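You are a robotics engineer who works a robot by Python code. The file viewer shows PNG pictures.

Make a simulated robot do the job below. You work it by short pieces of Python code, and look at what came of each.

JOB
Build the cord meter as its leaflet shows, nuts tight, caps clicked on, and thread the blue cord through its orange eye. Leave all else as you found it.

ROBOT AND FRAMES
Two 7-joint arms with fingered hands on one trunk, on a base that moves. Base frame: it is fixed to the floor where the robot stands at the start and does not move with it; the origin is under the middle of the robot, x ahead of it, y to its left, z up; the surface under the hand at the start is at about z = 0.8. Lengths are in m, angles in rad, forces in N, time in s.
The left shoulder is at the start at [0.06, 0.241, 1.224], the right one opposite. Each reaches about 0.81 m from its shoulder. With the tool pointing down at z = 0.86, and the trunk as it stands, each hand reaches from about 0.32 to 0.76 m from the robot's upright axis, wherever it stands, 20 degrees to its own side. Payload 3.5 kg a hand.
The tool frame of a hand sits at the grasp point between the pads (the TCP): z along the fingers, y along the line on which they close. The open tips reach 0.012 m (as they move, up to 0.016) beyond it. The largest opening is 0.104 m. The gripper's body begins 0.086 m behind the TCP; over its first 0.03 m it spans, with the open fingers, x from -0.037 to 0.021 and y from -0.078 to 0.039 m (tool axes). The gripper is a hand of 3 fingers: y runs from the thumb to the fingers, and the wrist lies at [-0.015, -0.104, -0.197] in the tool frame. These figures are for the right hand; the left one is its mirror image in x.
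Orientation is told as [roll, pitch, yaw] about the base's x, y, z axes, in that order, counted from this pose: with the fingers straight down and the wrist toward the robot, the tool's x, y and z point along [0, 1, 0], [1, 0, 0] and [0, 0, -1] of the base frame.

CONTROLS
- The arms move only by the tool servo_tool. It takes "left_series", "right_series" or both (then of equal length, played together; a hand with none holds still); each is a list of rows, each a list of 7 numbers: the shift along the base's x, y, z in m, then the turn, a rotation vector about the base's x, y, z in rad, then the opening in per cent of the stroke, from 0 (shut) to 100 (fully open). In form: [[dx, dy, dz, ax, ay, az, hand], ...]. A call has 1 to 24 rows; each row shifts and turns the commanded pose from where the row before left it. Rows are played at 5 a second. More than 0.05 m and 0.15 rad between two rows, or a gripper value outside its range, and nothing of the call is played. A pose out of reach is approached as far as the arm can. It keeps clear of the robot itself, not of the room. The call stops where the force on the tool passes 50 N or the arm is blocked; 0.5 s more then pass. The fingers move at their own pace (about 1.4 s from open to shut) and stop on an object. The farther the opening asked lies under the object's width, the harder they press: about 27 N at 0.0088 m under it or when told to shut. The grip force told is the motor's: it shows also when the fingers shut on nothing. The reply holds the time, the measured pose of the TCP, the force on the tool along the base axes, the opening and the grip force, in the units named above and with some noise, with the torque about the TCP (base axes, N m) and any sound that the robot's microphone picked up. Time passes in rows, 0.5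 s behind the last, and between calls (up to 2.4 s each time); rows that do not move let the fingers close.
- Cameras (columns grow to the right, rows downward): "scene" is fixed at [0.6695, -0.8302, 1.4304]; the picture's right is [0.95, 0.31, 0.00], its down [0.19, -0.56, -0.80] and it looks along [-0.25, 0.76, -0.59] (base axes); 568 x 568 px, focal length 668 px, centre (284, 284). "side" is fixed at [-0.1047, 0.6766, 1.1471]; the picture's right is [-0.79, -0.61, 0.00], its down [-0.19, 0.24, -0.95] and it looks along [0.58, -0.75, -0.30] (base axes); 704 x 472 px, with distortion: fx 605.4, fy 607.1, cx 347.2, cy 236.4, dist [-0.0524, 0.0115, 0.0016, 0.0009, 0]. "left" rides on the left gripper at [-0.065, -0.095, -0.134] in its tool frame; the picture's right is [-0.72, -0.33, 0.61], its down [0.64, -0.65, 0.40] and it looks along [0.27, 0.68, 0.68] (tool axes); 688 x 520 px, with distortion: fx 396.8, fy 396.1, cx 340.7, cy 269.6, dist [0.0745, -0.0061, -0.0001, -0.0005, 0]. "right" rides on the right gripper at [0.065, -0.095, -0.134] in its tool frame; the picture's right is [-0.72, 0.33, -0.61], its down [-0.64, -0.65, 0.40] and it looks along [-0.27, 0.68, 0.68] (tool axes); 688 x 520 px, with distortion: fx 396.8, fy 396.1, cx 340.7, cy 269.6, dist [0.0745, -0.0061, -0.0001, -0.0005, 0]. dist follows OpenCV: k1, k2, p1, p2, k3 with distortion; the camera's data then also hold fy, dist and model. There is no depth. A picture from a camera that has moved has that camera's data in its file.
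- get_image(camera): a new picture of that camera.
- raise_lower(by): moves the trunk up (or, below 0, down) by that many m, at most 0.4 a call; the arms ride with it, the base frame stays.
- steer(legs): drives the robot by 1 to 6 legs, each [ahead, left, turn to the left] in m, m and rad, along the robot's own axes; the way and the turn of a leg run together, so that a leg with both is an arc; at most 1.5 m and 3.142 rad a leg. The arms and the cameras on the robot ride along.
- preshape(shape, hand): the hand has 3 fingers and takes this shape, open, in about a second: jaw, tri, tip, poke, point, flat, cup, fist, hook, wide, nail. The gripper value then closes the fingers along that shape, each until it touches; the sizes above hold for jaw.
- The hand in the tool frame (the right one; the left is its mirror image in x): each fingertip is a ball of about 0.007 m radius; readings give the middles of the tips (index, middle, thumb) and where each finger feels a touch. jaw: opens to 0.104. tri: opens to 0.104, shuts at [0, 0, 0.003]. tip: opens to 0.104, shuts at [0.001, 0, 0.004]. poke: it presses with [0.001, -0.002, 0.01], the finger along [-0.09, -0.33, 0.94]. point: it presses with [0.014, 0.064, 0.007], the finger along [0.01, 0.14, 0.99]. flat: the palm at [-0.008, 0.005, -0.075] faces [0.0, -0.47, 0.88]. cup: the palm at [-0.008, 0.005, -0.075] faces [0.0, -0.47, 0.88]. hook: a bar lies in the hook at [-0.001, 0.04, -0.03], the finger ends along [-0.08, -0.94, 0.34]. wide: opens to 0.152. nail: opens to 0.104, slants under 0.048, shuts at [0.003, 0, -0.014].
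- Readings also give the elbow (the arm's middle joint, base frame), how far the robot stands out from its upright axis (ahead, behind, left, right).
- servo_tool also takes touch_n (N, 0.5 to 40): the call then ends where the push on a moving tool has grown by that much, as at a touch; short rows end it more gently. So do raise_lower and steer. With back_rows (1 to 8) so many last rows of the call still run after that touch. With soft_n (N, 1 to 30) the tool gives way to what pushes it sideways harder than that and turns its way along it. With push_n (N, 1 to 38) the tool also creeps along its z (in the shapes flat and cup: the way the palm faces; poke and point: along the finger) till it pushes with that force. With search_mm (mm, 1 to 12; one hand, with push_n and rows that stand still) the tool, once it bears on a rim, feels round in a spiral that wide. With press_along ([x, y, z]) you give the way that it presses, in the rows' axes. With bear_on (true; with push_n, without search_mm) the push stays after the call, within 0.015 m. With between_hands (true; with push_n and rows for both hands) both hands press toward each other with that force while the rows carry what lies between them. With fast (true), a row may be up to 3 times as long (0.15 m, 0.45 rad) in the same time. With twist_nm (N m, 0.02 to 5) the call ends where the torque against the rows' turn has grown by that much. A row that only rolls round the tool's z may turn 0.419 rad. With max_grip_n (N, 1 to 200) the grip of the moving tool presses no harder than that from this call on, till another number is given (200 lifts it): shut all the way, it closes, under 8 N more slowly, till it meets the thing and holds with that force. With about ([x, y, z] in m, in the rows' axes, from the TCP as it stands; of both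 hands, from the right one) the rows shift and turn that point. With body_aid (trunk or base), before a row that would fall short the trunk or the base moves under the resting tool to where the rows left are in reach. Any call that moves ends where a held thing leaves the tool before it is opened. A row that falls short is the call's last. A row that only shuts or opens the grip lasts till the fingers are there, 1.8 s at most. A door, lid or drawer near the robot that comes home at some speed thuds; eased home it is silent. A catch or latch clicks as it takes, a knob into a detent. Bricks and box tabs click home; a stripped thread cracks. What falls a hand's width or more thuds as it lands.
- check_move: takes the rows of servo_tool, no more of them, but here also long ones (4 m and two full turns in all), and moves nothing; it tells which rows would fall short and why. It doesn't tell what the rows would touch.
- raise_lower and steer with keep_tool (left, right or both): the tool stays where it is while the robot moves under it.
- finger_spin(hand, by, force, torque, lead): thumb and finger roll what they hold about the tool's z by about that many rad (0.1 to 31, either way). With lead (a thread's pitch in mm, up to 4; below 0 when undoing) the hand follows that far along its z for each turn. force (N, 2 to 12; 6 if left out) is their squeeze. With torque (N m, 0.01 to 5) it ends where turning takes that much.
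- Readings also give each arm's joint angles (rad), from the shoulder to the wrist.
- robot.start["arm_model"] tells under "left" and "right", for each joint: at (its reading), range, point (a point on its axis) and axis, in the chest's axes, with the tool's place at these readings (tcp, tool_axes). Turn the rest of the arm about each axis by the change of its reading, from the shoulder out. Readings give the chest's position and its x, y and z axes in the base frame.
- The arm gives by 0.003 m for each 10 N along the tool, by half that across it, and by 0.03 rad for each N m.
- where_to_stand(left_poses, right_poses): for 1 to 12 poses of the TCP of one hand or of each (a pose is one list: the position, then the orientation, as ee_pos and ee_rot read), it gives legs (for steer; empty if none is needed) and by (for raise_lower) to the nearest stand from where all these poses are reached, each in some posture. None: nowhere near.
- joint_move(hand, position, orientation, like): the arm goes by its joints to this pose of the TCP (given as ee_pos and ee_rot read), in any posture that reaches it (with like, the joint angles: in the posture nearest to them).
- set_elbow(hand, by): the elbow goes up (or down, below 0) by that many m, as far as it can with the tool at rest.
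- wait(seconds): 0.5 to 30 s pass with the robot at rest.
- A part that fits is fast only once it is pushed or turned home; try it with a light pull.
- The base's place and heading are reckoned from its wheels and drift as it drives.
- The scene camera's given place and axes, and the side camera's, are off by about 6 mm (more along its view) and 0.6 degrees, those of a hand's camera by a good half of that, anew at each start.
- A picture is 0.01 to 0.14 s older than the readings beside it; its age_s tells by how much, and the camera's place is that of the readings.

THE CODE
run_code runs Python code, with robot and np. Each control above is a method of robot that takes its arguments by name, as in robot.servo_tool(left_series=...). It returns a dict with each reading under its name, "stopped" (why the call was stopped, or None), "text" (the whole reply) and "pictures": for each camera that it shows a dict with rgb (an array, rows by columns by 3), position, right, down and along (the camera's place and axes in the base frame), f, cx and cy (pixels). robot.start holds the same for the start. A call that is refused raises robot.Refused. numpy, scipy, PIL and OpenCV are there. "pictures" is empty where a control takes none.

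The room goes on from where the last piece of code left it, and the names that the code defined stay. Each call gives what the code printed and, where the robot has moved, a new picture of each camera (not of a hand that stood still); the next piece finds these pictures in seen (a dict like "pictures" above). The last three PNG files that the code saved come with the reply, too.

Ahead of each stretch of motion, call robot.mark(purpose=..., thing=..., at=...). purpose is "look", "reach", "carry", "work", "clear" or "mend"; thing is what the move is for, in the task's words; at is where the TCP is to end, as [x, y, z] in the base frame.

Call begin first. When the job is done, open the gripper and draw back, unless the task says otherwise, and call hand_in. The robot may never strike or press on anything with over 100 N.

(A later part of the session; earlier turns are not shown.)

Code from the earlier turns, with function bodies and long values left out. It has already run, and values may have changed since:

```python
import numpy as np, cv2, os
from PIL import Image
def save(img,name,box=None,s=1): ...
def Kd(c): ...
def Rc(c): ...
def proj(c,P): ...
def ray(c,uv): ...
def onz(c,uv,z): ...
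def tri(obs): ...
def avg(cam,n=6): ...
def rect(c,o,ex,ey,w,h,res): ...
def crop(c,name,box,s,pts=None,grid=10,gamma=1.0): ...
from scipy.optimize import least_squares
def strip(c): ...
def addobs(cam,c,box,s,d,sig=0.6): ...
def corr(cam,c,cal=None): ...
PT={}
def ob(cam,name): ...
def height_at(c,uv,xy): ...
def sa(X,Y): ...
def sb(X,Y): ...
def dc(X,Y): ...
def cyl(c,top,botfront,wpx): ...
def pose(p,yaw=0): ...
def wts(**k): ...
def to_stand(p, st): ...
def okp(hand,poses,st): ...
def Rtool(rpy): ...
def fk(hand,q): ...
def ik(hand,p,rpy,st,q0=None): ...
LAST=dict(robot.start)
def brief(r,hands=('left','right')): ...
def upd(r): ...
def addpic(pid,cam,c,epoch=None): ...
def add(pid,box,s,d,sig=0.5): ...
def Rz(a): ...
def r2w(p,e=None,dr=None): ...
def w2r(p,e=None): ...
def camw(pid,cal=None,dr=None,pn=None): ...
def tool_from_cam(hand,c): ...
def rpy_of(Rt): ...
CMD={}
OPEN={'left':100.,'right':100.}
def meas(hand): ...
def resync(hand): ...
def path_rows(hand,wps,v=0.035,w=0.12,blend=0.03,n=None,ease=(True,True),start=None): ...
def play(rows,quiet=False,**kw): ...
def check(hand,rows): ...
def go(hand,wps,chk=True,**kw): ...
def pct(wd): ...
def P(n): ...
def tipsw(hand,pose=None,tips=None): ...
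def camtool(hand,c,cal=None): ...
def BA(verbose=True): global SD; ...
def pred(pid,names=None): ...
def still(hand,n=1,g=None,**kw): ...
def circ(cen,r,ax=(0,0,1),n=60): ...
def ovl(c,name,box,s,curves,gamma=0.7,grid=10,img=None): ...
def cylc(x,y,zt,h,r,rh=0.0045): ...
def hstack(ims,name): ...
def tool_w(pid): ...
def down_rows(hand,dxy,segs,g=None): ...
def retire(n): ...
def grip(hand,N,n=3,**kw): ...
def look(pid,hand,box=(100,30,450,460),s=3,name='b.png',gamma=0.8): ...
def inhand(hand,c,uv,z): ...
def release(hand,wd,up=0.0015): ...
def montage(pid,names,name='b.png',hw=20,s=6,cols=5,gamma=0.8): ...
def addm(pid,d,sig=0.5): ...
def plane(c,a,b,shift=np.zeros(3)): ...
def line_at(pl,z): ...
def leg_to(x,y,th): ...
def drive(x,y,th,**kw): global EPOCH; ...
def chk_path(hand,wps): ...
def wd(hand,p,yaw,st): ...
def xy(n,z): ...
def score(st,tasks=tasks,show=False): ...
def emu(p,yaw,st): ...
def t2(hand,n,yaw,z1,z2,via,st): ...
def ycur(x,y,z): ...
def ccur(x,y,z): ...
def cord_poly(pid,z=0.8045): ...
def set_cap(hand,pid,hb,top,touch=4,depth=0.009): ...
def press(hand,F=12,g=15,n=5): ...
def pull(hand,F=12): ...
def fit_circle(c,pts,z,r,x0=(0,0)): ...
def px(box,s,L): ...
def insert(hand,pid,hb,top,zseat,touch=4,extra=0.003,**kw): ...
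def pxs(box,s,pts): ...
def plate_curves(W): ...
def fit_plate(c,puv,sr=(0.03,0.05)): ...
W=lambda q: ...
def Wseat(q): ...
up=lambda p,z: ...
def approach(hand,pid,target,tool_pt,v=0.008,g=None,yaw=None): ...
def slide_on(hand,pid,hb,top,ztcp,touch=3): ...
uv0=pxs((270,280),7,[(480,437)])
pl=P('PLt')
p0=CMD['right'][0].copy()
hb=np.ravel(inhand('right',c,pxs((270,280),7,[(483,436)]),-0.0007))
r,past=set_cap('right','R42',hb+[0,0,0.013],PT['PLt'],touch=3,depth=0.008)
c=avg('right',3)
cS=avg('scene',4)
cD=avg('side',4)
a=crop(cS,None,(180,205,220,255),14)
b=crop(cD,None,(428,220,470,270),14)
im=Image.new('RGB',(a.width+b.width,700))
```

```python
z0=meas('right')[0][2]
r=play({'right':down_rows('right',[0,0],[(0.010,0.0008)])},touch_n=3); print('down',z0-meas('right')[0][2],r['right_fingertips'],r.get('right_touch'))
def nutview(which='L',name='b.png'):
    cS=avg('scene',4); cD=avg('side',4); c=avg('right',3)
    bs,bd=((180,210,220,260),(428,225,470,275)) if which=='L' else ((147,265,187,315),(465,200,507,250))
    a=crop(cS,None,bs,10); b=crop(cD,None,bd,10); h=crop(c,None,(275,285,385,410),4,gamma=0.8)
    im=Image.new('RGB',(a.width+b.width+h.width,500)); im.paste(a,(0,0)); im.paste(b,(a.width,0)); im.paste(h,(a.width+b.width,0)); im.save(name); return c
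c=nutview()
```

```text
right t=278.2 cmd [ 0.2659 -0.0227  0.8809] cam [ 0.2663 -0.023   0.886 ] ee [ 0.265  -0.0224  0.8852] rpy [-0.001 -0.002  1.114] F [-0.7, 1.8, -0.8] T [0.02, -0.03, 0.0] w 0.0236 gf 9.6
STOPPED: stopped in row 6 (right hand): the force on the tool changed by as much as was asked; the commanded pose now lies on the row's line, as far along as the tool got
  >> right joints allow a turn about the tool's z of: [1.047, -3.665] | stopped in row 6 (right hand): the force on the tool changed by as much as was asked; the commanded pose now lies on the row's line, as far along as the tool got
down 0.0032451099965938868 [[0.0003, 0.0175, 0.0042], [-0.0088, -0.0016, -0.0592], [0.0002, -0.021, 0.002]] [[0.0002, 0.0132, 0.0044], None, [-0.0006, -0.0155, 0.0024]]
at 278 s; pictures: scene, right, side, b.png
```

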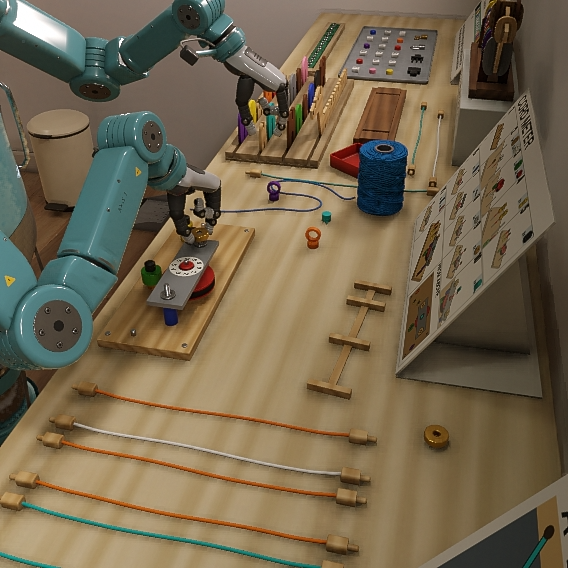

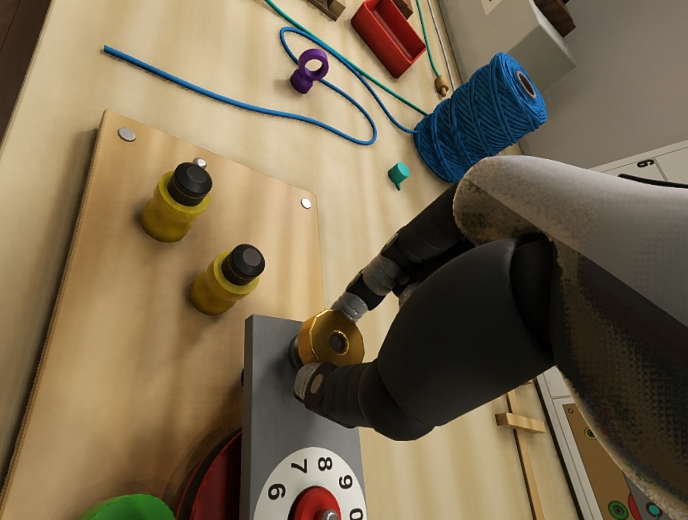

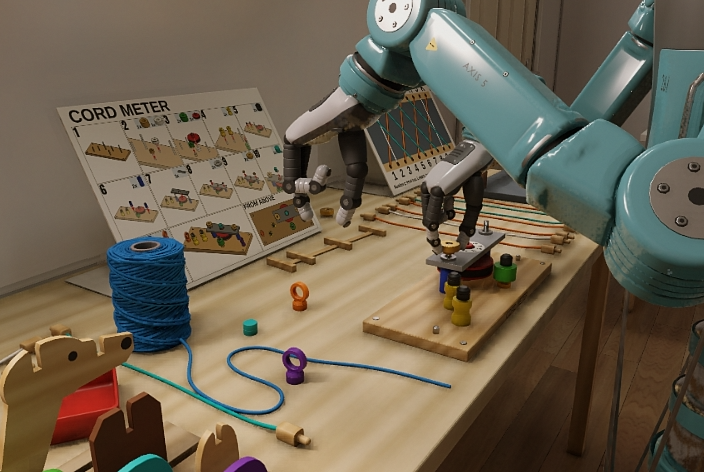

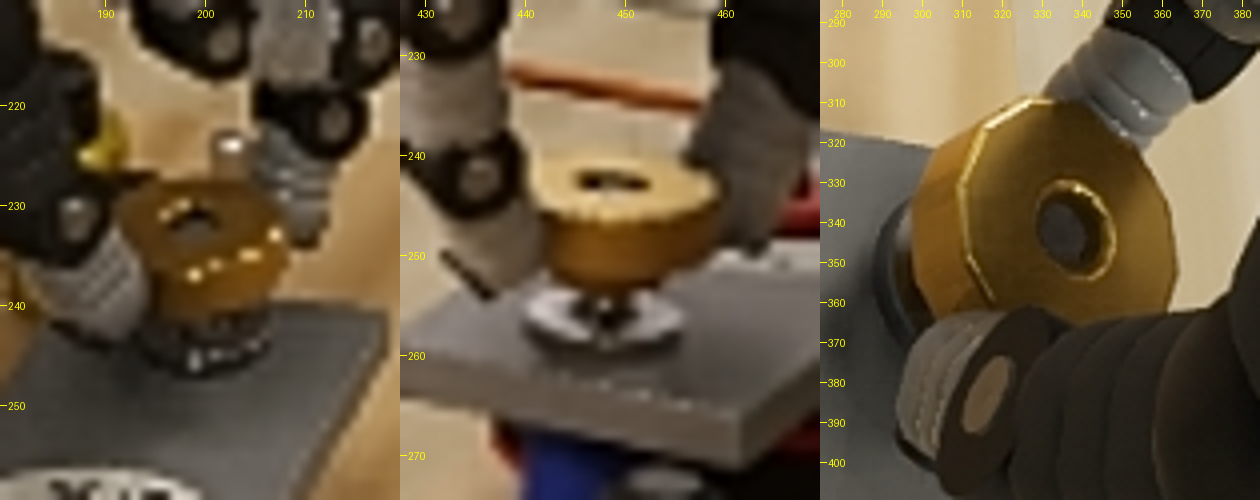

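```python
pl=P('PLt')
robot.mark(purpose='work',thing='brass nut',at=[float(pl[0]),float(pl[1]),0.881])
def spin(hand,**kw):
    z0=meas(hand)[0]; t0=LAST['time']
    r=upd(robot.finger_spin(hand=hand,**kw)); resync(hand); OPEN[hand]=pct(r[hand+'_width'])
    known=('time','left_','right_ee','trunk','robot x','stands','chest','right_joint','right_elbow','right_shape') if hand=='right' else ('time','right_','left_ee','trunk','robot x','stands','chest','left_joint','left_elbow','left_shape')
    print('dt %.1f'%(r['time']-t0),'moved',CMD[hand][0]-z0,rpy_of(CMD[hand][1]),'stopped',r['stopped']); print(' | '.join(l for l in r['text'].split('\n') if not l.startswith(known))); return r
r=spin('right',by=9.4,force=6,lead=1.25)
c=nutview()
```

```text
dt 28.2 moved [ 0.0001  0.0006 -0.0002] [-0.0028 -0.0015  1.114 ] stopped None
right_force: [-0.4, 0.4, -0.3] | right_torque: [0.0, 0.01, 0.01] | right_width: 0.029 | right_grip_force: 0.0 | right_fingertips: [[0.0073, 0.021, 0.0047], [-0.0094, -0.0034, -0.0514], [-0.0089, -0.023, 0.0026]] | fingers rolled: 9.407 | strokes: 14
at 306 s; pictures: scene, right, side, b.png
```

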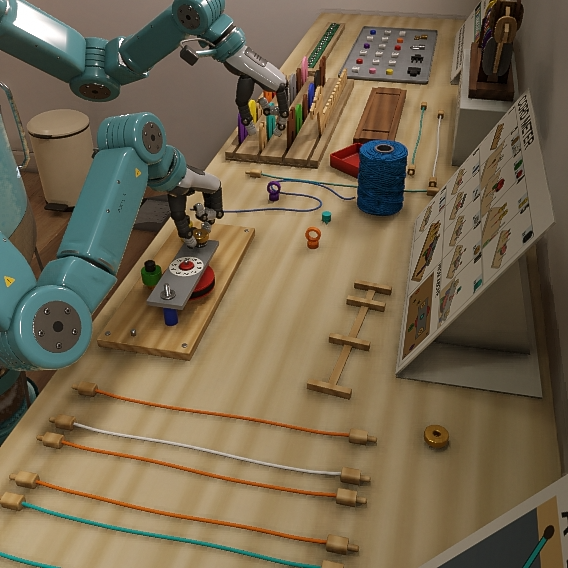

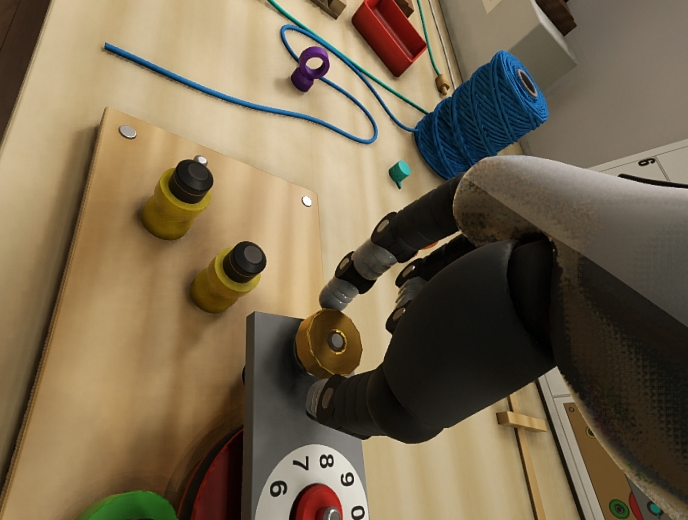

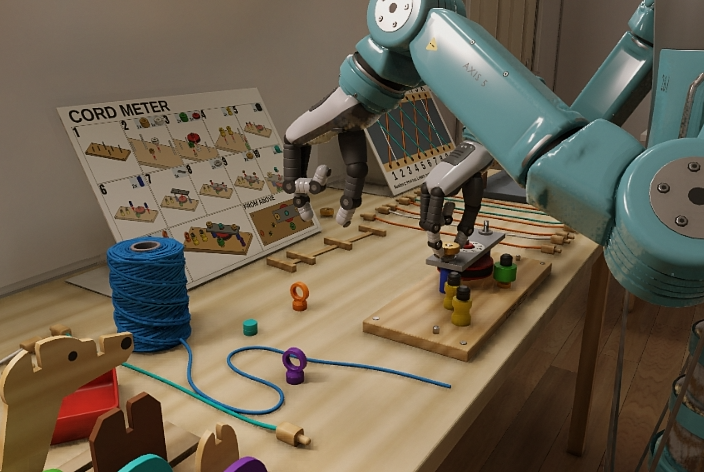

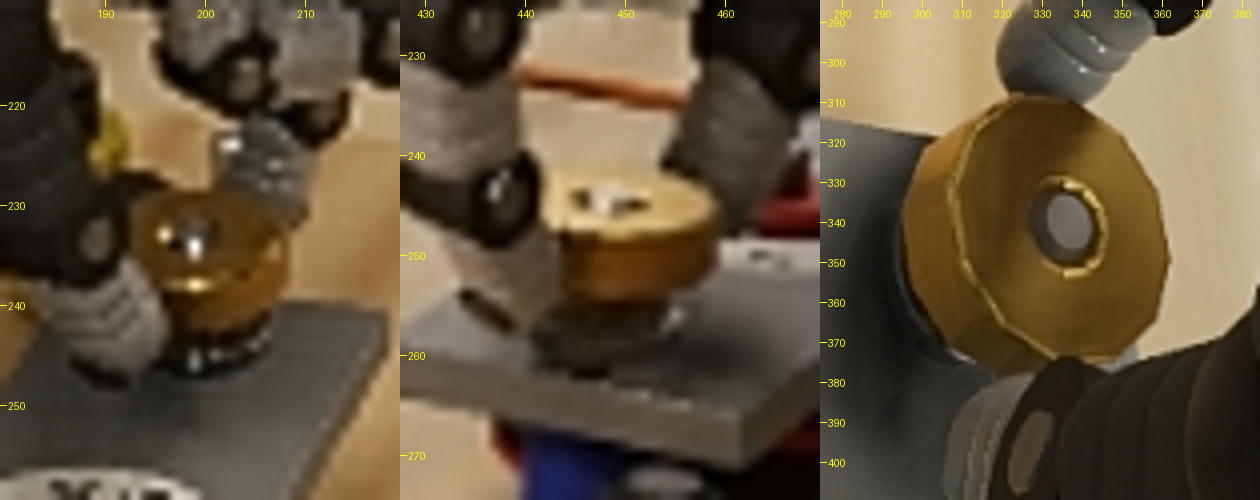

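```python
r=spin('right',by=22,force=8,lead=1.25,torque=0.15)
c=nutview()
```

```text
dt 59.7 moved [-0.0021  0.0045 -0.0029] [-0.0027  0.007   3.081 ] stopped the twist at the wrist rose to the torque asked for
right_force: [0.8, -0.4, 0.8] | right_mean force: [0.19, 1.47, -0.4] | right_torque: [0.01, 0.03, 0.01] | right_width: 0.0359 | right_grip_force: 0.1 | right_fingertips: [[-0.0001, 0.0248, 0.0041], [-0.0077, -0.0035, -0.0474], [-0.0001, -0.0257, 0.0029]] | fingers rolled: 12.008 | strokes: 17 | stopped: the twist at the wrist rose to the torque asked for
at 366 s; pictures: scene, right, side, b.png
```

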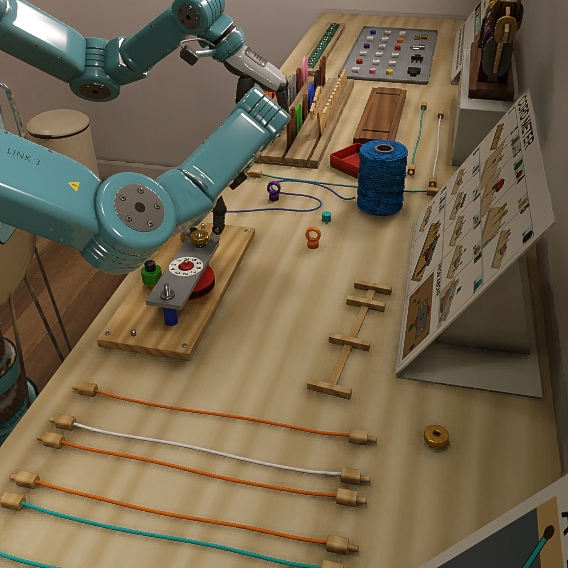

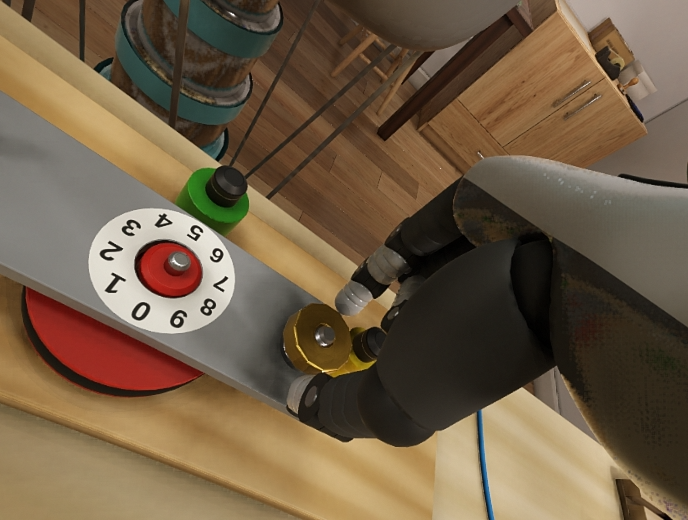

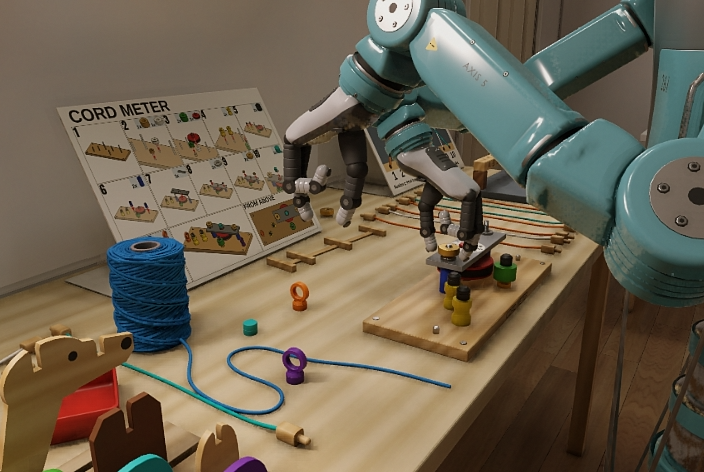

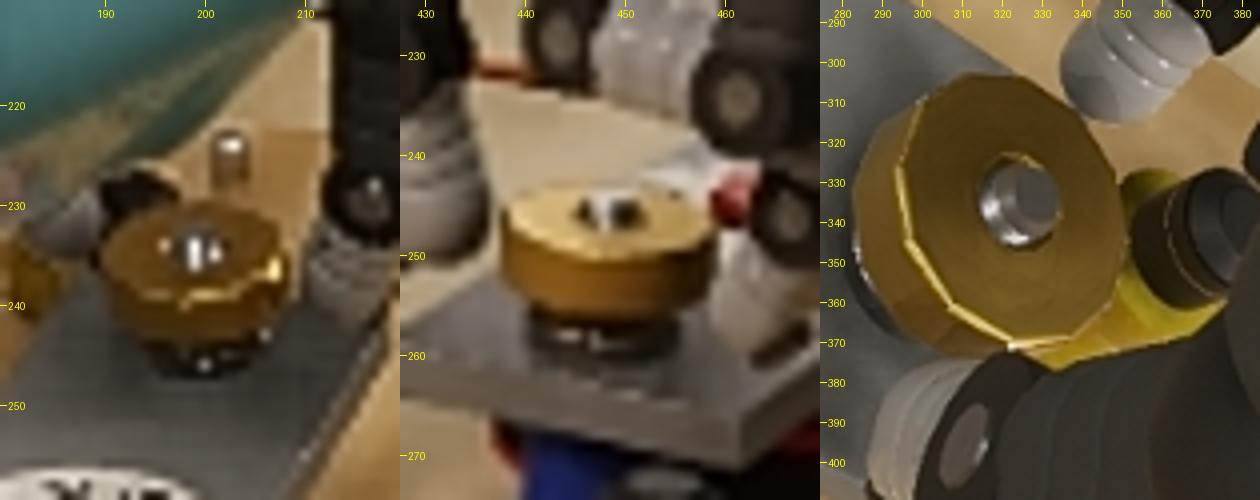

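```python
cD=avg('side',20); cS=avg('scene',20); c=avg('right',4); addpic('R43','right',c)
crop(cD,'a.png',(432,235,466,268),26,gamma=0.6,grid=5)
montage('R43',['hub','Gc','PLt'],name='b.png',hw=20,s=8)
crop(c,'c.png',(270,290,370,390),9,gamma=0.7)
print(LAST['right_joint angles'],LAST['text'])
```

```text
[1.045, 0.091, -1.044, 1.25, 1.468, -1.747, -1.552] time: 366.1
left_ee_pos: [0.3005, 0.1981, 0.9718]
left_ee_rot: [-0.004, -0.002, 0.194]
left_force: [-0.4, -0.2, -0.1]
left_mean force: [0.04, -0.17, 0.07]
left_torque: [0.02, 0.01, -0.03]
left_width: 0.0279
left_grip_force: 0.0
left_shape: tip
left_fingertips: [[0.0004, 0.0222, 0.0038], [0.0087, -0.0036, -0.047], [0.0005, -0.0226, 0.0028]]
left_joint angles: [0.796, 0.518, -0.529, 1.895, 0.627, -1.553, 0.377]
left_elbow: [-0.0441, 0.2351, 1.03]
right_ee_pos: [0.2632, -0.0177, 0.8815]
right_ee_rot: [-0.002, 0.008, 3.083]
right_force: [0.8, -0.4, 0.8]
right_mean force: [0.19, 1.47, -0.4]
right_torque: [0.01, 0.03, 0.01]
right_width: 0.0359
right_grip_force: 0.1
right_shape: tip
right_fingertips: [[-0.0001, 0.0248, 0.0041], [-0.0077, -0.0035, -0.0474], [-0.0001, -0.0257, 0.0029]]
right_joint angles: [1.045, 0.091, -1.044, 1.25, 1.468, -1.747, -1.552]
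right_elbow: [0.3056, -0.2813, 1.0545]
trunk travel left (down, up): [-0.321, 0.433]
robot x, y, heading: [-0.0843, -0.2181, 0.489]
stands out: [0.583, 0.24, 0.451, 0.317]
chest position: [-0.0508, -0.1973, 1.2268]
chest axes: [[0.8738, 0.4733, -0.1113], [-0.4763, 0.8793, 0.0], [0.0979, 0.053, 0.9938]]
fingers rolled: 12.008
strokes: 17
stopped: the twist at the wrist rose to the torque asked for
at 366 s; pictures: a.png, b.png, c.png
```

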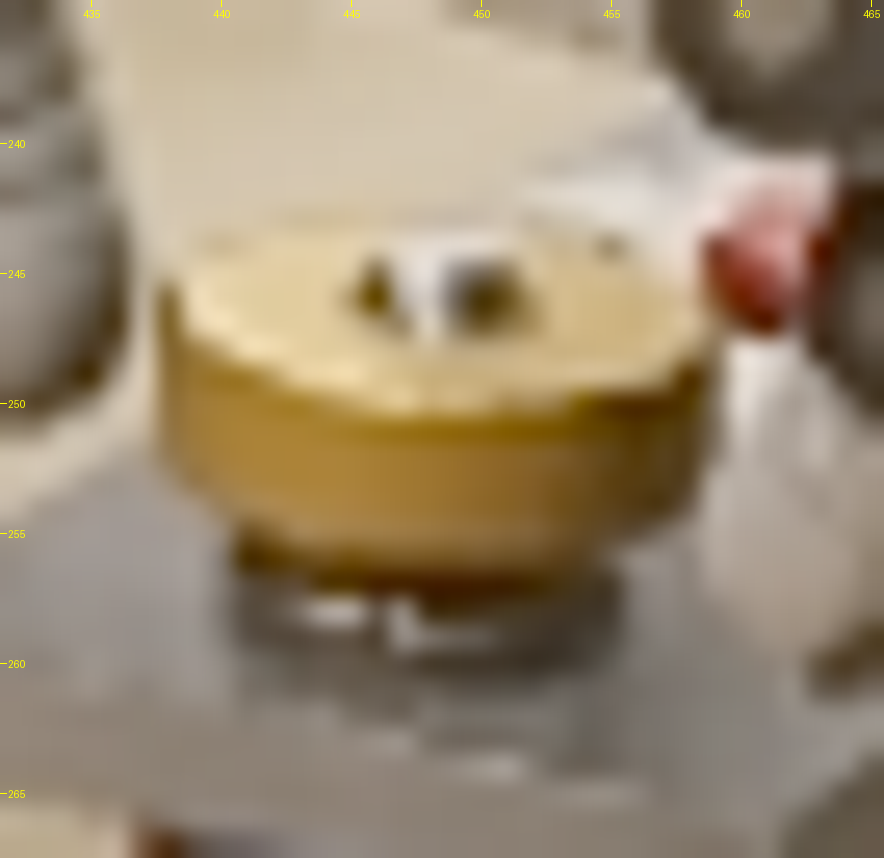

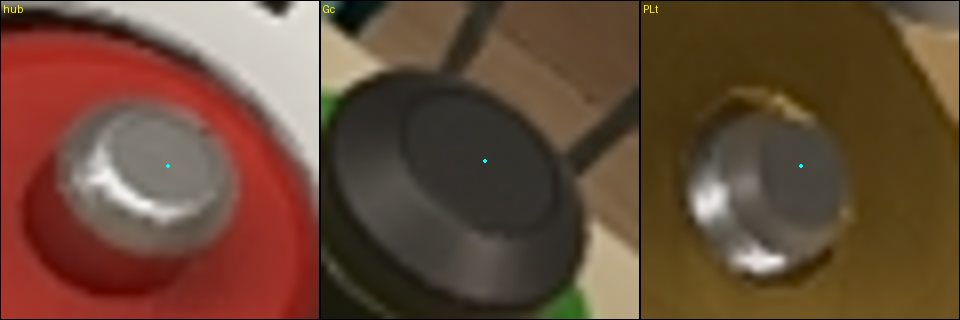

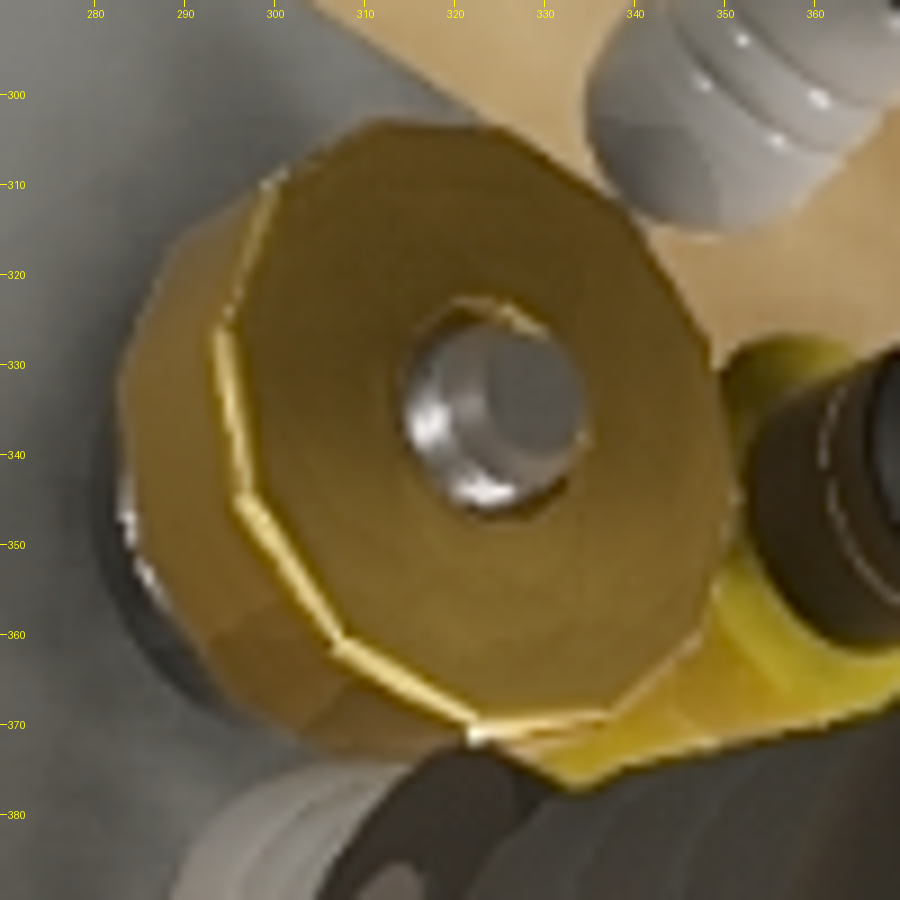

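```python
addm('R43',{'hub':(158,155),'Gc':(480,162),'PLt':(802,176)}); BA()
pw,Rw=tool_w('R43'); cw=camw('R43')
def nut_fit(cw,uvs,z0=0.882,post='PLt'):
    # vertices of the top face, in order; the nut is on the post's axis
    def f(v):
        V=onz(cw,uvs,v[0]); q=V[:,:2]-v[1:3]; a=np.arctan2(q[:,1],q[:,0]); da=(a-v[3]+np.pi/12)%(np.pi/6)-np.pi/12
        return np.r_[(np.linalg.norm(q,axis=1)-v[4])/0.0003,da*0.0148/0.0003,(v[1:3]-PT[post][:2])/0.0003]
    V=onz(cw,uvs,z0)[:,:2]-PT[post][:2]; a0=np.angle(np.mean(np.exp(12j*np.arctan2(V[:,1],V[:,0]))))/12
    s=least_squares(f,[z0,*PT[post][:2],a0,0.0148],x_scale=[1e-3,1e-3,1e-3,.05,1e-3]); print('nut z %.4f off %s vertex angle %.1f deg r %.4f rms %.2f'%(s.x[0],s.x[1:3]-PT[post][:2],np.degrees(s.x[3])%30,s.x[4],np.sqrt((s.fun**2).mean()))); return s.x
nf=nut_fit(cw,pxs((270,290),9,[(378,122),(503,130),(622,208),(710,342),(736,497),(699,641),(611,718),(476,732),(338,649),(243,503),(221,332),(277,184)]))
print(pw,rpy_of(Rw),(np.r_[PT['PLt'][:2],nf[0]]-pw)@Rw)
print('yaw of flats',(np.degrees(nf[3])+15)%30,'hand',np.degrees(rpy_of(Rw)[2])%30)
```

```text
left [-0.0017 -0.0012  0.0019  0.0048 -0.0045  0.0006] +- [0.0004 0.0004 0.0006 0.0011 0.0011 0.001 ]
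right [-0.0031  0.0036  0.0054  0.0038 -0.0008  0.0041] +- [0.0003 0.0003 0.0005 0.0008 0.0009 0.0008]
drift [-0.0008 -0.002  -0.0005] +- [0.0008 0.001  0.0011] rms 0.55 []
nut z 0.8822 off [0.0001 0.0001] vertex angle 19.2 deg r 0.0146 rms 0.59
[ 0.263  -0.0198  0.8822] [-0.0028  0.007   3.0807] [ 0.0062 -0.0024  0.    ]
yaw of flats 4.221189363773693 hand 26.51287375139532
at 366 s; pictures: none, as the robot has not moved
```

```python
def tighten(hand,pid,post,nf,yaw,N=18,tq=0.3,amax=0.64):
    pw,Rw=tool_w(pid); Rn=Rtool([0,0,yaw]); tgt=np.r_[PT[post][:2],nf[0]]-Rn@np.array([0.0002,-0.0003,-0.0008]); d=tgt-pw; print('move',d)
    p0=CMD[hand][0].copy()
    r=go(hand,[(p0+d,yaw,pct(0.037))],v=0.004,w=0.12,quiet=True)
    r=grip(hand,N,n=2)
    c1=avg(hand,2); y0=r[hand+'_ee_rot'][2]
    r=play({hand:[[0,0,0,0,0,-0.04,0]]*int(round(amax/0.04))},twist_nm=tq,max_grip_n=N); print('turned',y0-r[hand+'_ee_rot'][2],r[hand+'_fingertips'],r.get(hand+'_touch'),r.get('heard'))
    c2=avg(hand,2); hstack_=Image.new('RGB',(1540,875)); hstack_.paste(crop(c1,None,(275,285,385,410),7,gamma=0.8),(0,0)); hstack_.paste(crop(c2,None,(275,285,385,410),7,gamma=0.8),(770,0)); hstack_.save('a.png')
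    return r,c1,c2
r,c1,c2=tighten('right','R43','PLt',nf,np.radians(154.2))
```

```text
move [ 0.0018 -0.0061 -0.0008]
  >> right joints allow a turn about the tool's z of: [2.618, -2.094]
right t=369.0 cmd [ 0.2661 -0.0239  0.8821] cam [ 0.265  -0.0245  0.8813] ee [ 0.265  -0.0237  0.8808] rpy [-0.     0.004  2.691] F [-1.0, -1.4, -1.3] T [-0.01, 0.0, 0.04] w 0.0246 gf 7.7
  >> right joints allow a turn about the tool's z of: [2.618, -2.094]
[[0.0015, 0.0188, 0.0045], [-0.0077, -0.0026, -0.0557], [-0.0001, -0.0209, 0.0028]] [[-0.001, 0.0145, 0.0032], None, [0.0005, -0.0149, 0.0028]]
right t=374.5 cmd [ 0.2661 -0.0239  0.8821] cam [ 0.2663 -0.0232  0.882 ] ee [ 0.2659 -0.0247  0.8802] rpy [-0.    -0.001  2.063] F [0.8, 0.5, 0.3] T [-0.02, 0.02, 0.31] w 0.0221 gf 17.9
  >> right joints allow a turn about the tool's z of: [1.92, -2.793]
turned 0.6309999999999998 [[-0.0005, 0.0162, 0.0041], [-0.008, -0.0016, -0.0588], [-0.0009, -0.0189, 0.0027]] [[-0.0005, 0.0144, 0.0038], None, [0.0002, -0.0145, 0.0031]] None
at 375 s; pictures: scene, right, side, a.png
```

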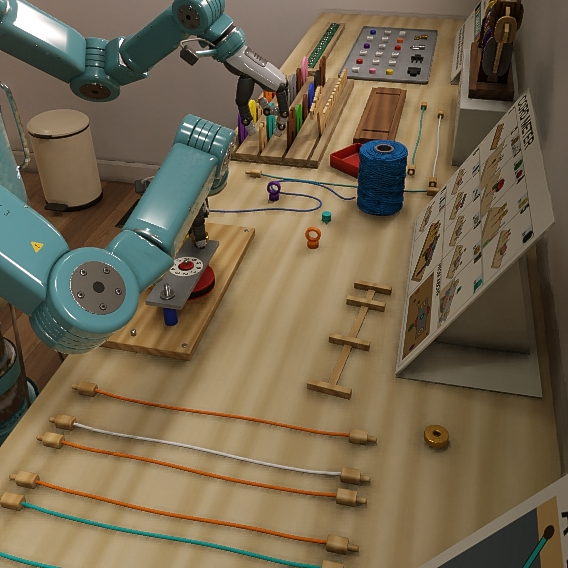

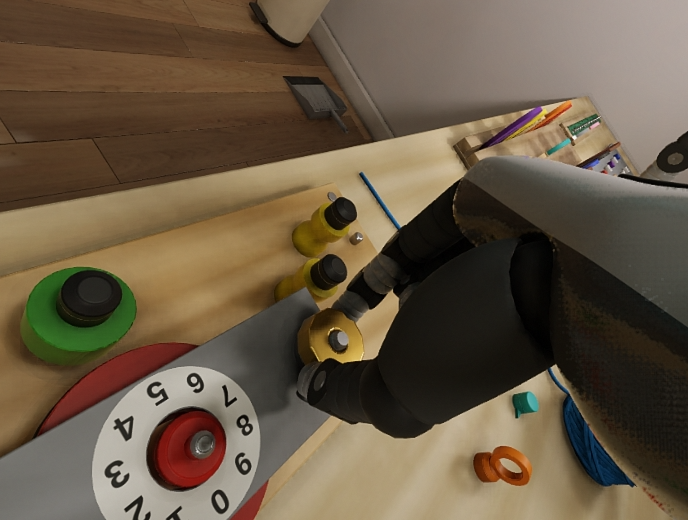

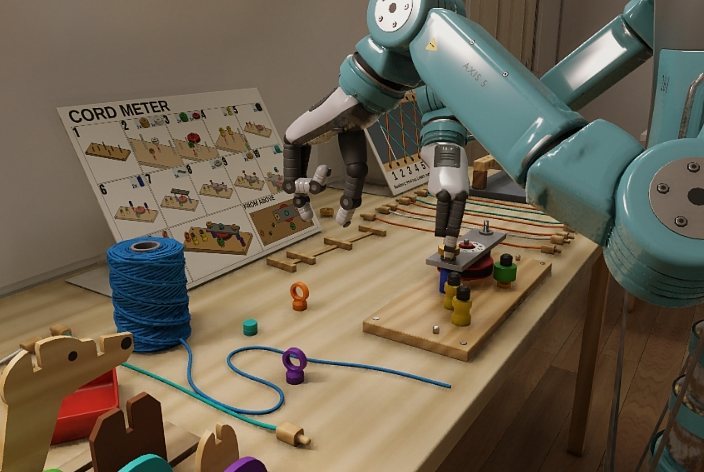

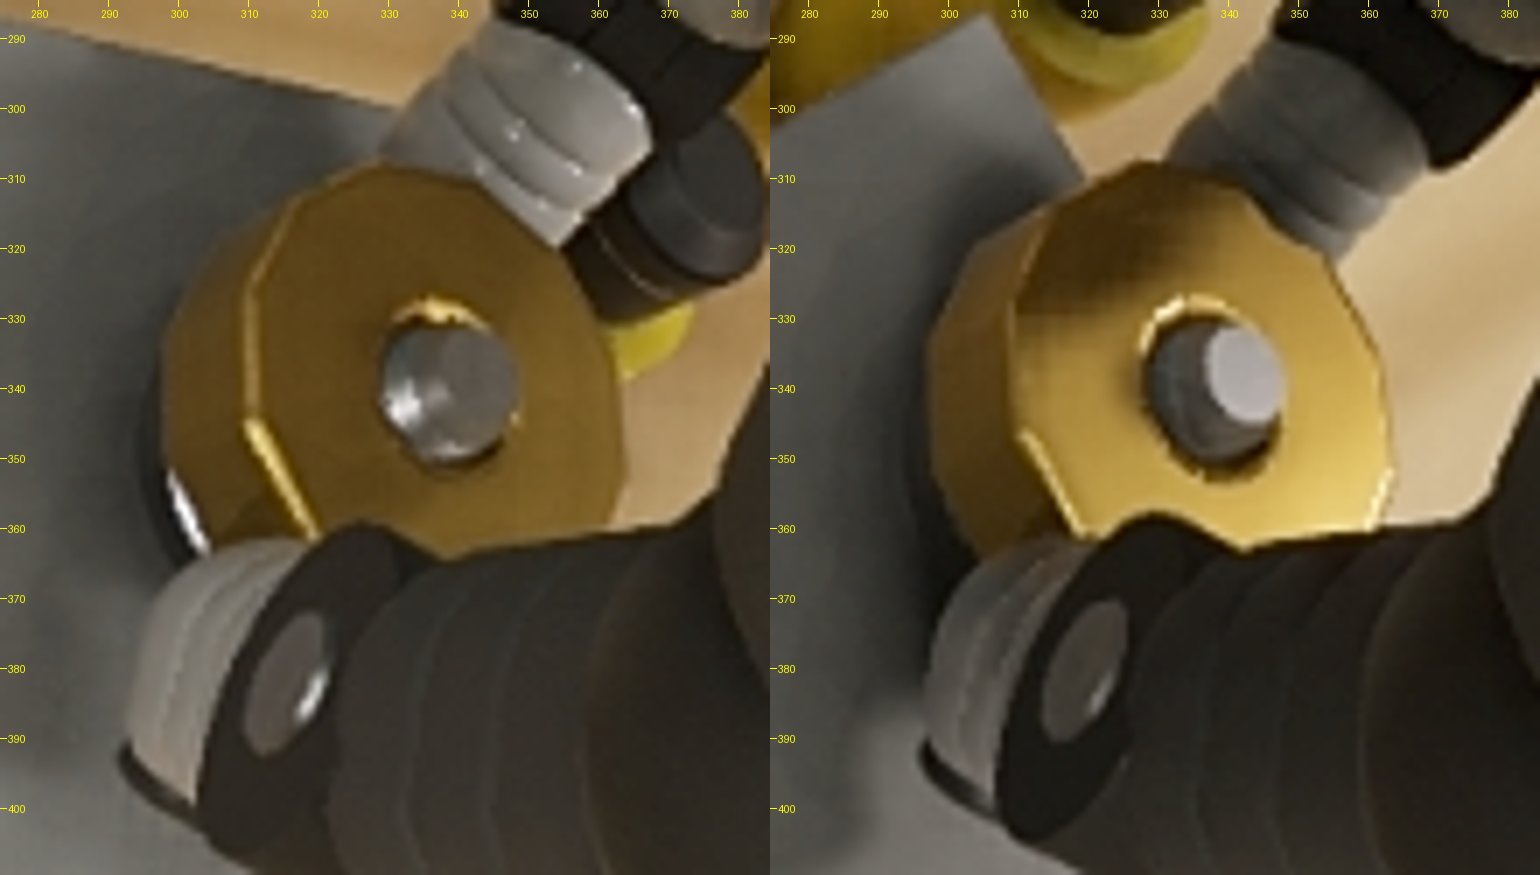

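```python
def more(hand,a=0.2,tq=0.1,N=18):
    c1=avg(hand,2); y0=LAST[hand+'_ee_rot'][2]
    r=play({hand:[[0,0,0,0,0,-0.04,0]]*int(round(a/0.04))+[[0,0,0,0,0,0,0]]*0},twist_nm=tq,max_grip_n=N); print('turned',y0-r[hand+'_ee_rot'][2],r[hand+'_fingertips'],r.get(hand+'_touch'),r.get('heard'))
    c2=avg(hand,2); im=Image.new('RGB',(1540,875)); im.paste(crop(c1,None,(275,285,385,410),7,gamma=0.8),(0,0)); im.paste(crop(c2,None,(275,285,385,410),7,gamma=0.8),(770,0)); im.save('a.png'); return r
r=more('right',0.2,0.1)
```

```text
right t=375.9 cmd [ 0.2661 -0.0239  0.8821] cam [ 0.2649 -0.0252  0.8824] ee [ 0.2654 -0.0252  0.8803] rpy [ 0.001 -0.003  1.864] F [-1.5, 2.2, -0.1] T [0.0, 0.04, 0.42] w 0.0223 gf 17.8
  >> right joints allow a turn about the tool's z of: [1.745, -2.967]
turned 0.19799999999999995 [[-0.0001, 0.0181, 0.0041], [-0.008, -0.0016, -0.0588], [-0.0009, -0.0189, 0.0027]] [[-0.0011, 0.0133, 0.0035], None, [0.0005, -0.0156, 0.0026]] None
at 376 s; pictures: scene, right, side, a.png
```

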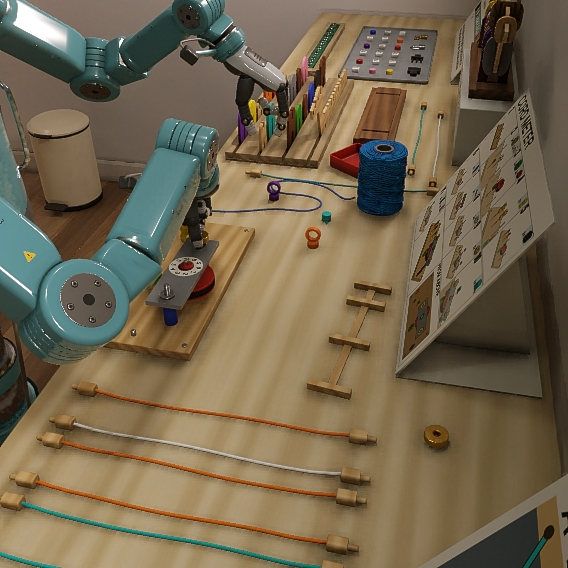

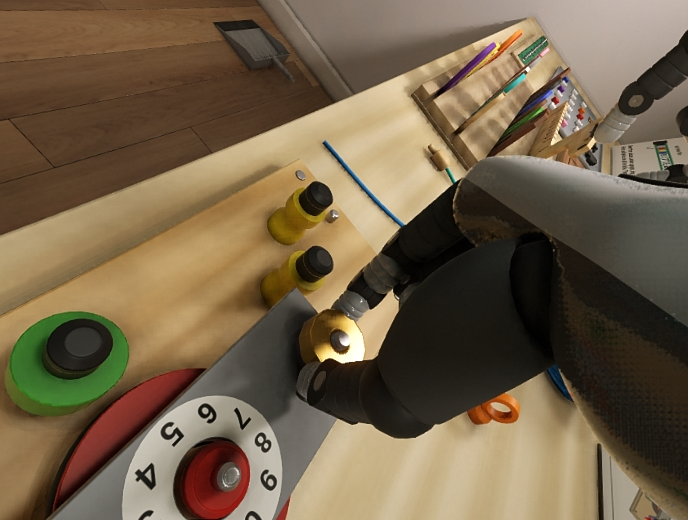

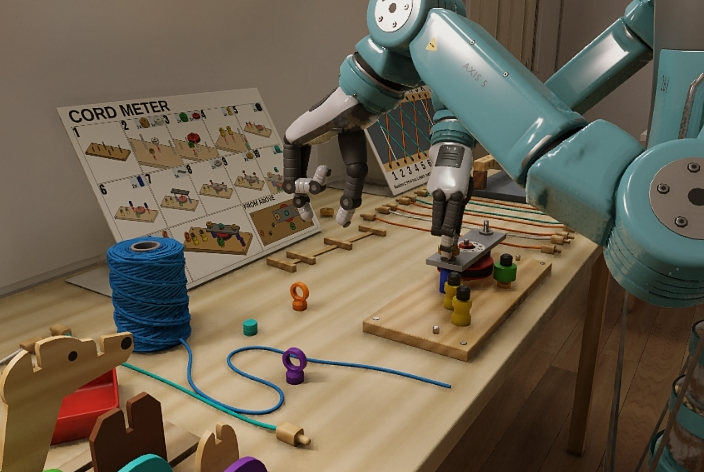

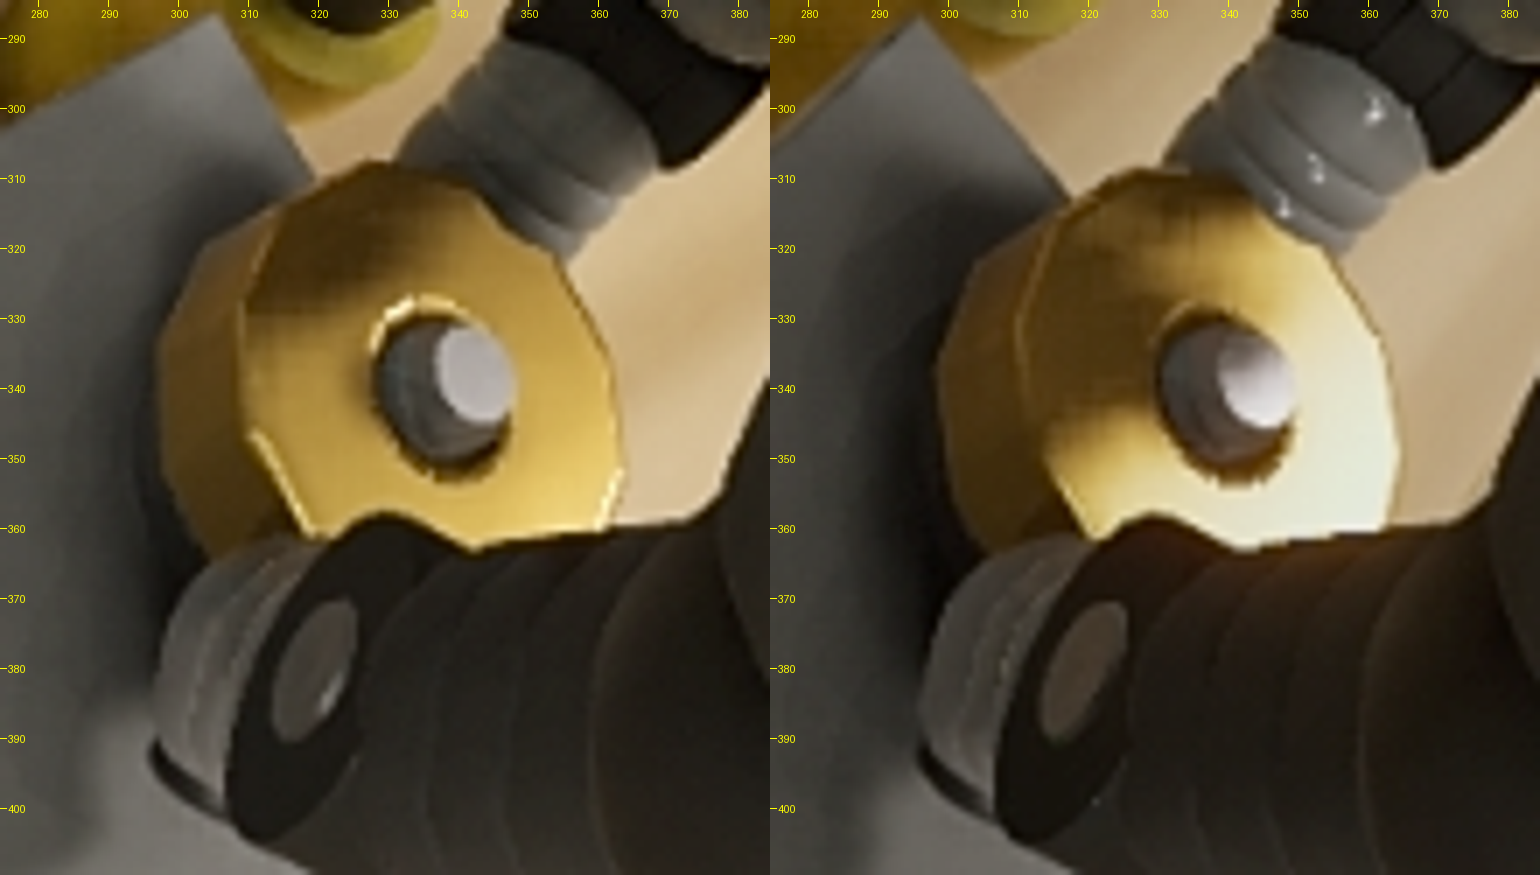

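```python
r=more('right',0.32,0.17,N=26)
```

```text
right t=377.9 cmd [ 0.2661 -0.0239  0.8821] cam [ 0.2658 -0.024   0.8811] ee [ 0.266  -0.0251  0.8803] rpy [ 0.006 -0.001  1.549] F [0.7, 0.2, 0.0] T [0.03, -0.01, 0.5] w 0.0218 gf 26.1
  >> right joints allow a turn about the tool's z of: [1.396, -3.316]
turned 0.31500000000000017 [[0.0032, 0.0164, 0.0044], [-0.008, -0.0016, -0.0588], [-0.0024, -0.0194, 0.0017]] [[0.0006, 0.0145, 0.004], None, [-0.0018, -0.0152, 0.0019]] None
at 378 s; pictures: scene, right, side, a.png
```

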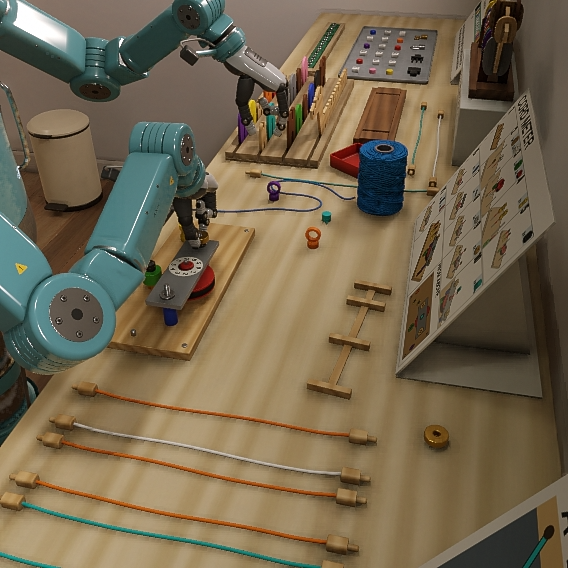

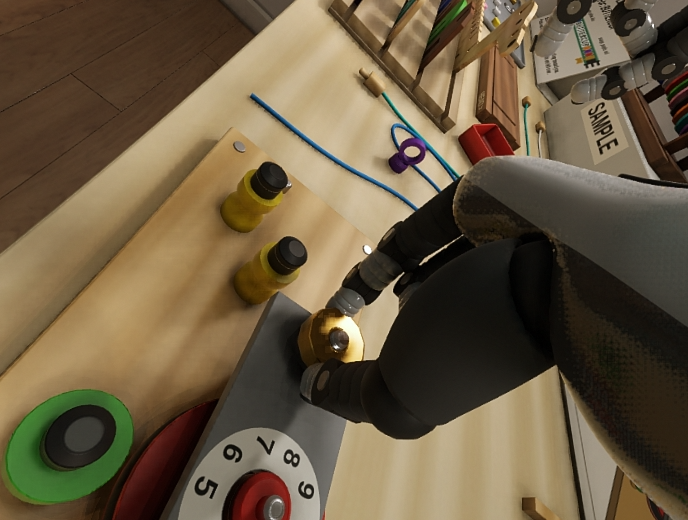

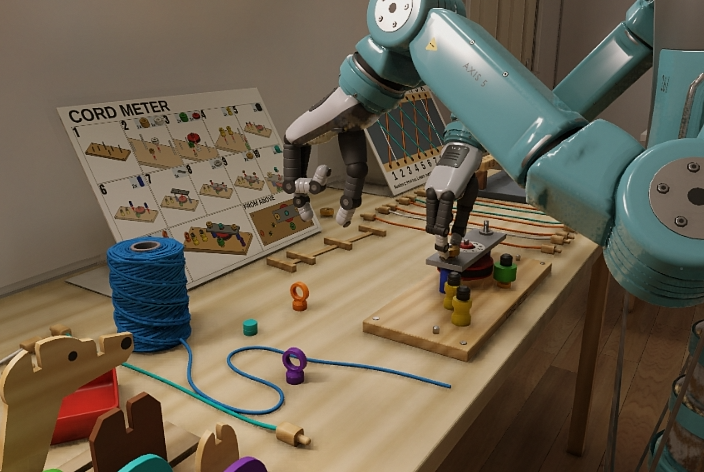

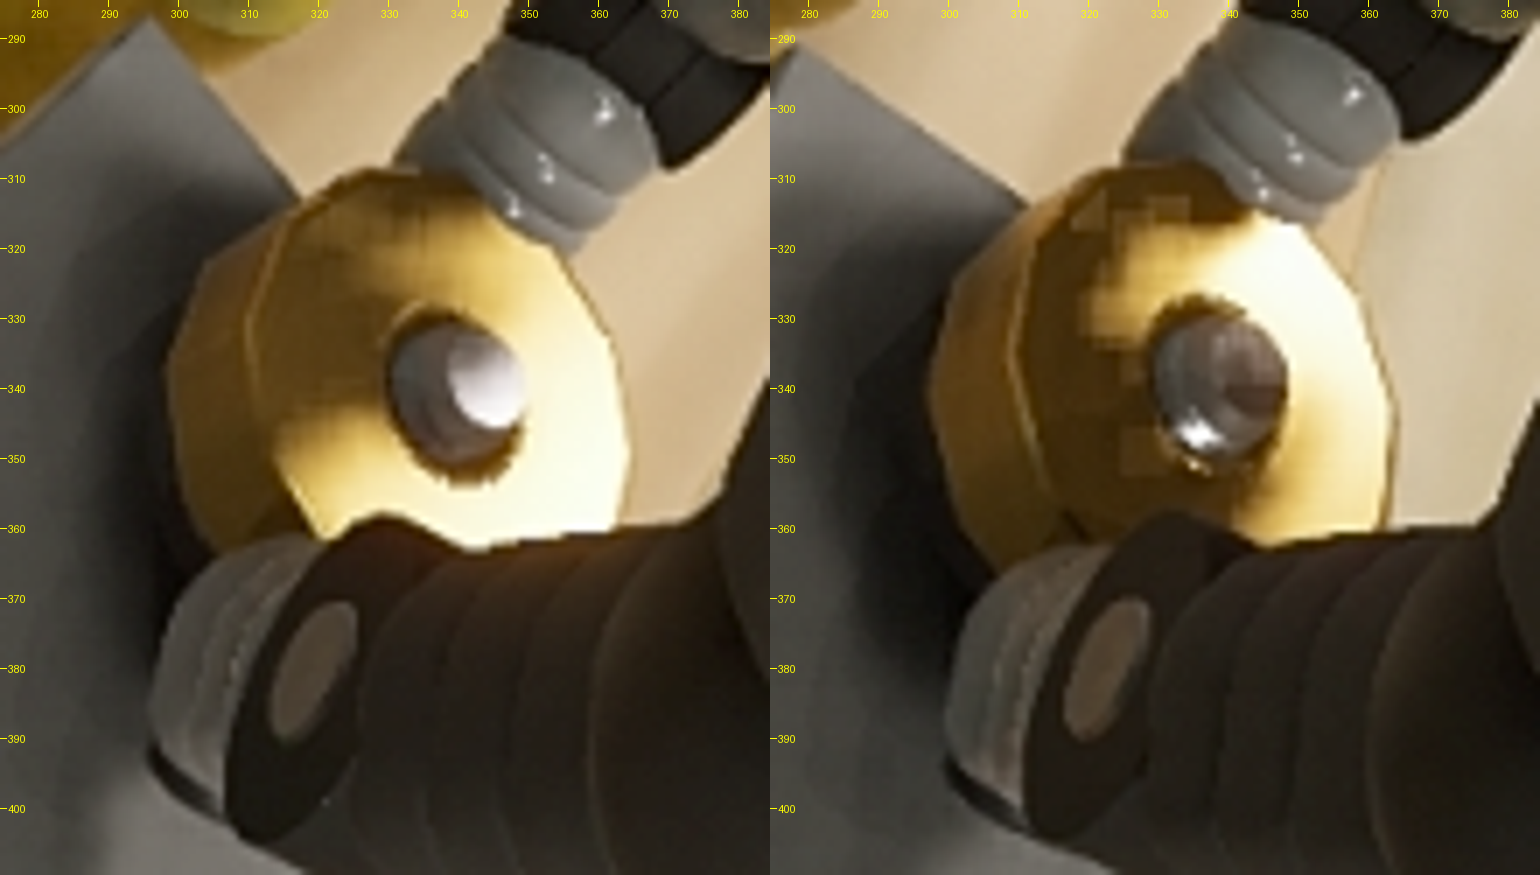

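```python
p0=CMD['right'][0].copy(); n2=P('nutR'); pr=P('PRt')
print(chk_path('right',[(up(p0,0.91),1.55),([0.36,-0.09,0.915],1.1),([0.55,-0.235,0.90],0.3),(up(n2,0.87),0.1),(up(n2,0.814),0.1),(up(n2,0.87),0.1),([0.55,-0.235,0.91],0.5),(up(pr,0.918),1.4),(up(pr,0.88),1.4),(up(pr,0.88),0.3),(up(pr,0.91),0.3)]))
robot.mark(purpose='clear',thing='brass nut',at=[float(p0[0]),float(p0[1]),0.91])
r=play({'right':[[0,0,0,0,0,0.02,pct(0.032)],[0,0,0.0005,0,0,0,pct(0.039)]]},quiet=True); print(r['right_width'],r.get('right_touch'),r['right_torque'])
robot.mark(purpose='reach',thing='brass nut',at=[float(n2[0]),float(n2[1]),0.815])
p0=CMD['right'][0].copy()
r=go('right',[(up(p0,0.912),None,None),([0.36,-0.09,0.915],1.1,None),([0.55,-0.235,0.90],0.3,None),([n2[0]-0.01,n2[1],0.868],0.1,None),(up(n2,0.842),0.1,pct(0.040))],v=0.04,w=0.14,blend=0.018)
c=look('R44','right',box=(0,0,688,520),s=2,name=None); crop(c,'b.png',(255,300,365,410),8,gamma=0.8); montage('R44',['lBR','lTR','nutR'],name='c.png',hw=20,s=7,cols=5)
```

```text
every row is in reach
  >> right joints allow a turn about the tool's z of: [1.396, -3.316]
0.0387 None [-0.02, 0.02, 0.0]
right t=382.9 cmd [ 0.6791 -0.2582  0.842 ] cam [ 0.6781 -0.2589  0.843 ] ee [ 0.6779 -0.2582  0.8406] rpy [-0.001  0.002  0.099] F [0.1, 0.1, -0.7] T [0.0, -0.02, 0.0] w 0.0388 gf 0.0
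  >> right joints allow a turn about the tool's z of: [0.873, -0.698]
{'lTR': [65, 176], 'nutR': [603, 709]}
at 383 s; pictures: scene, right, side, b.png, c.png
```

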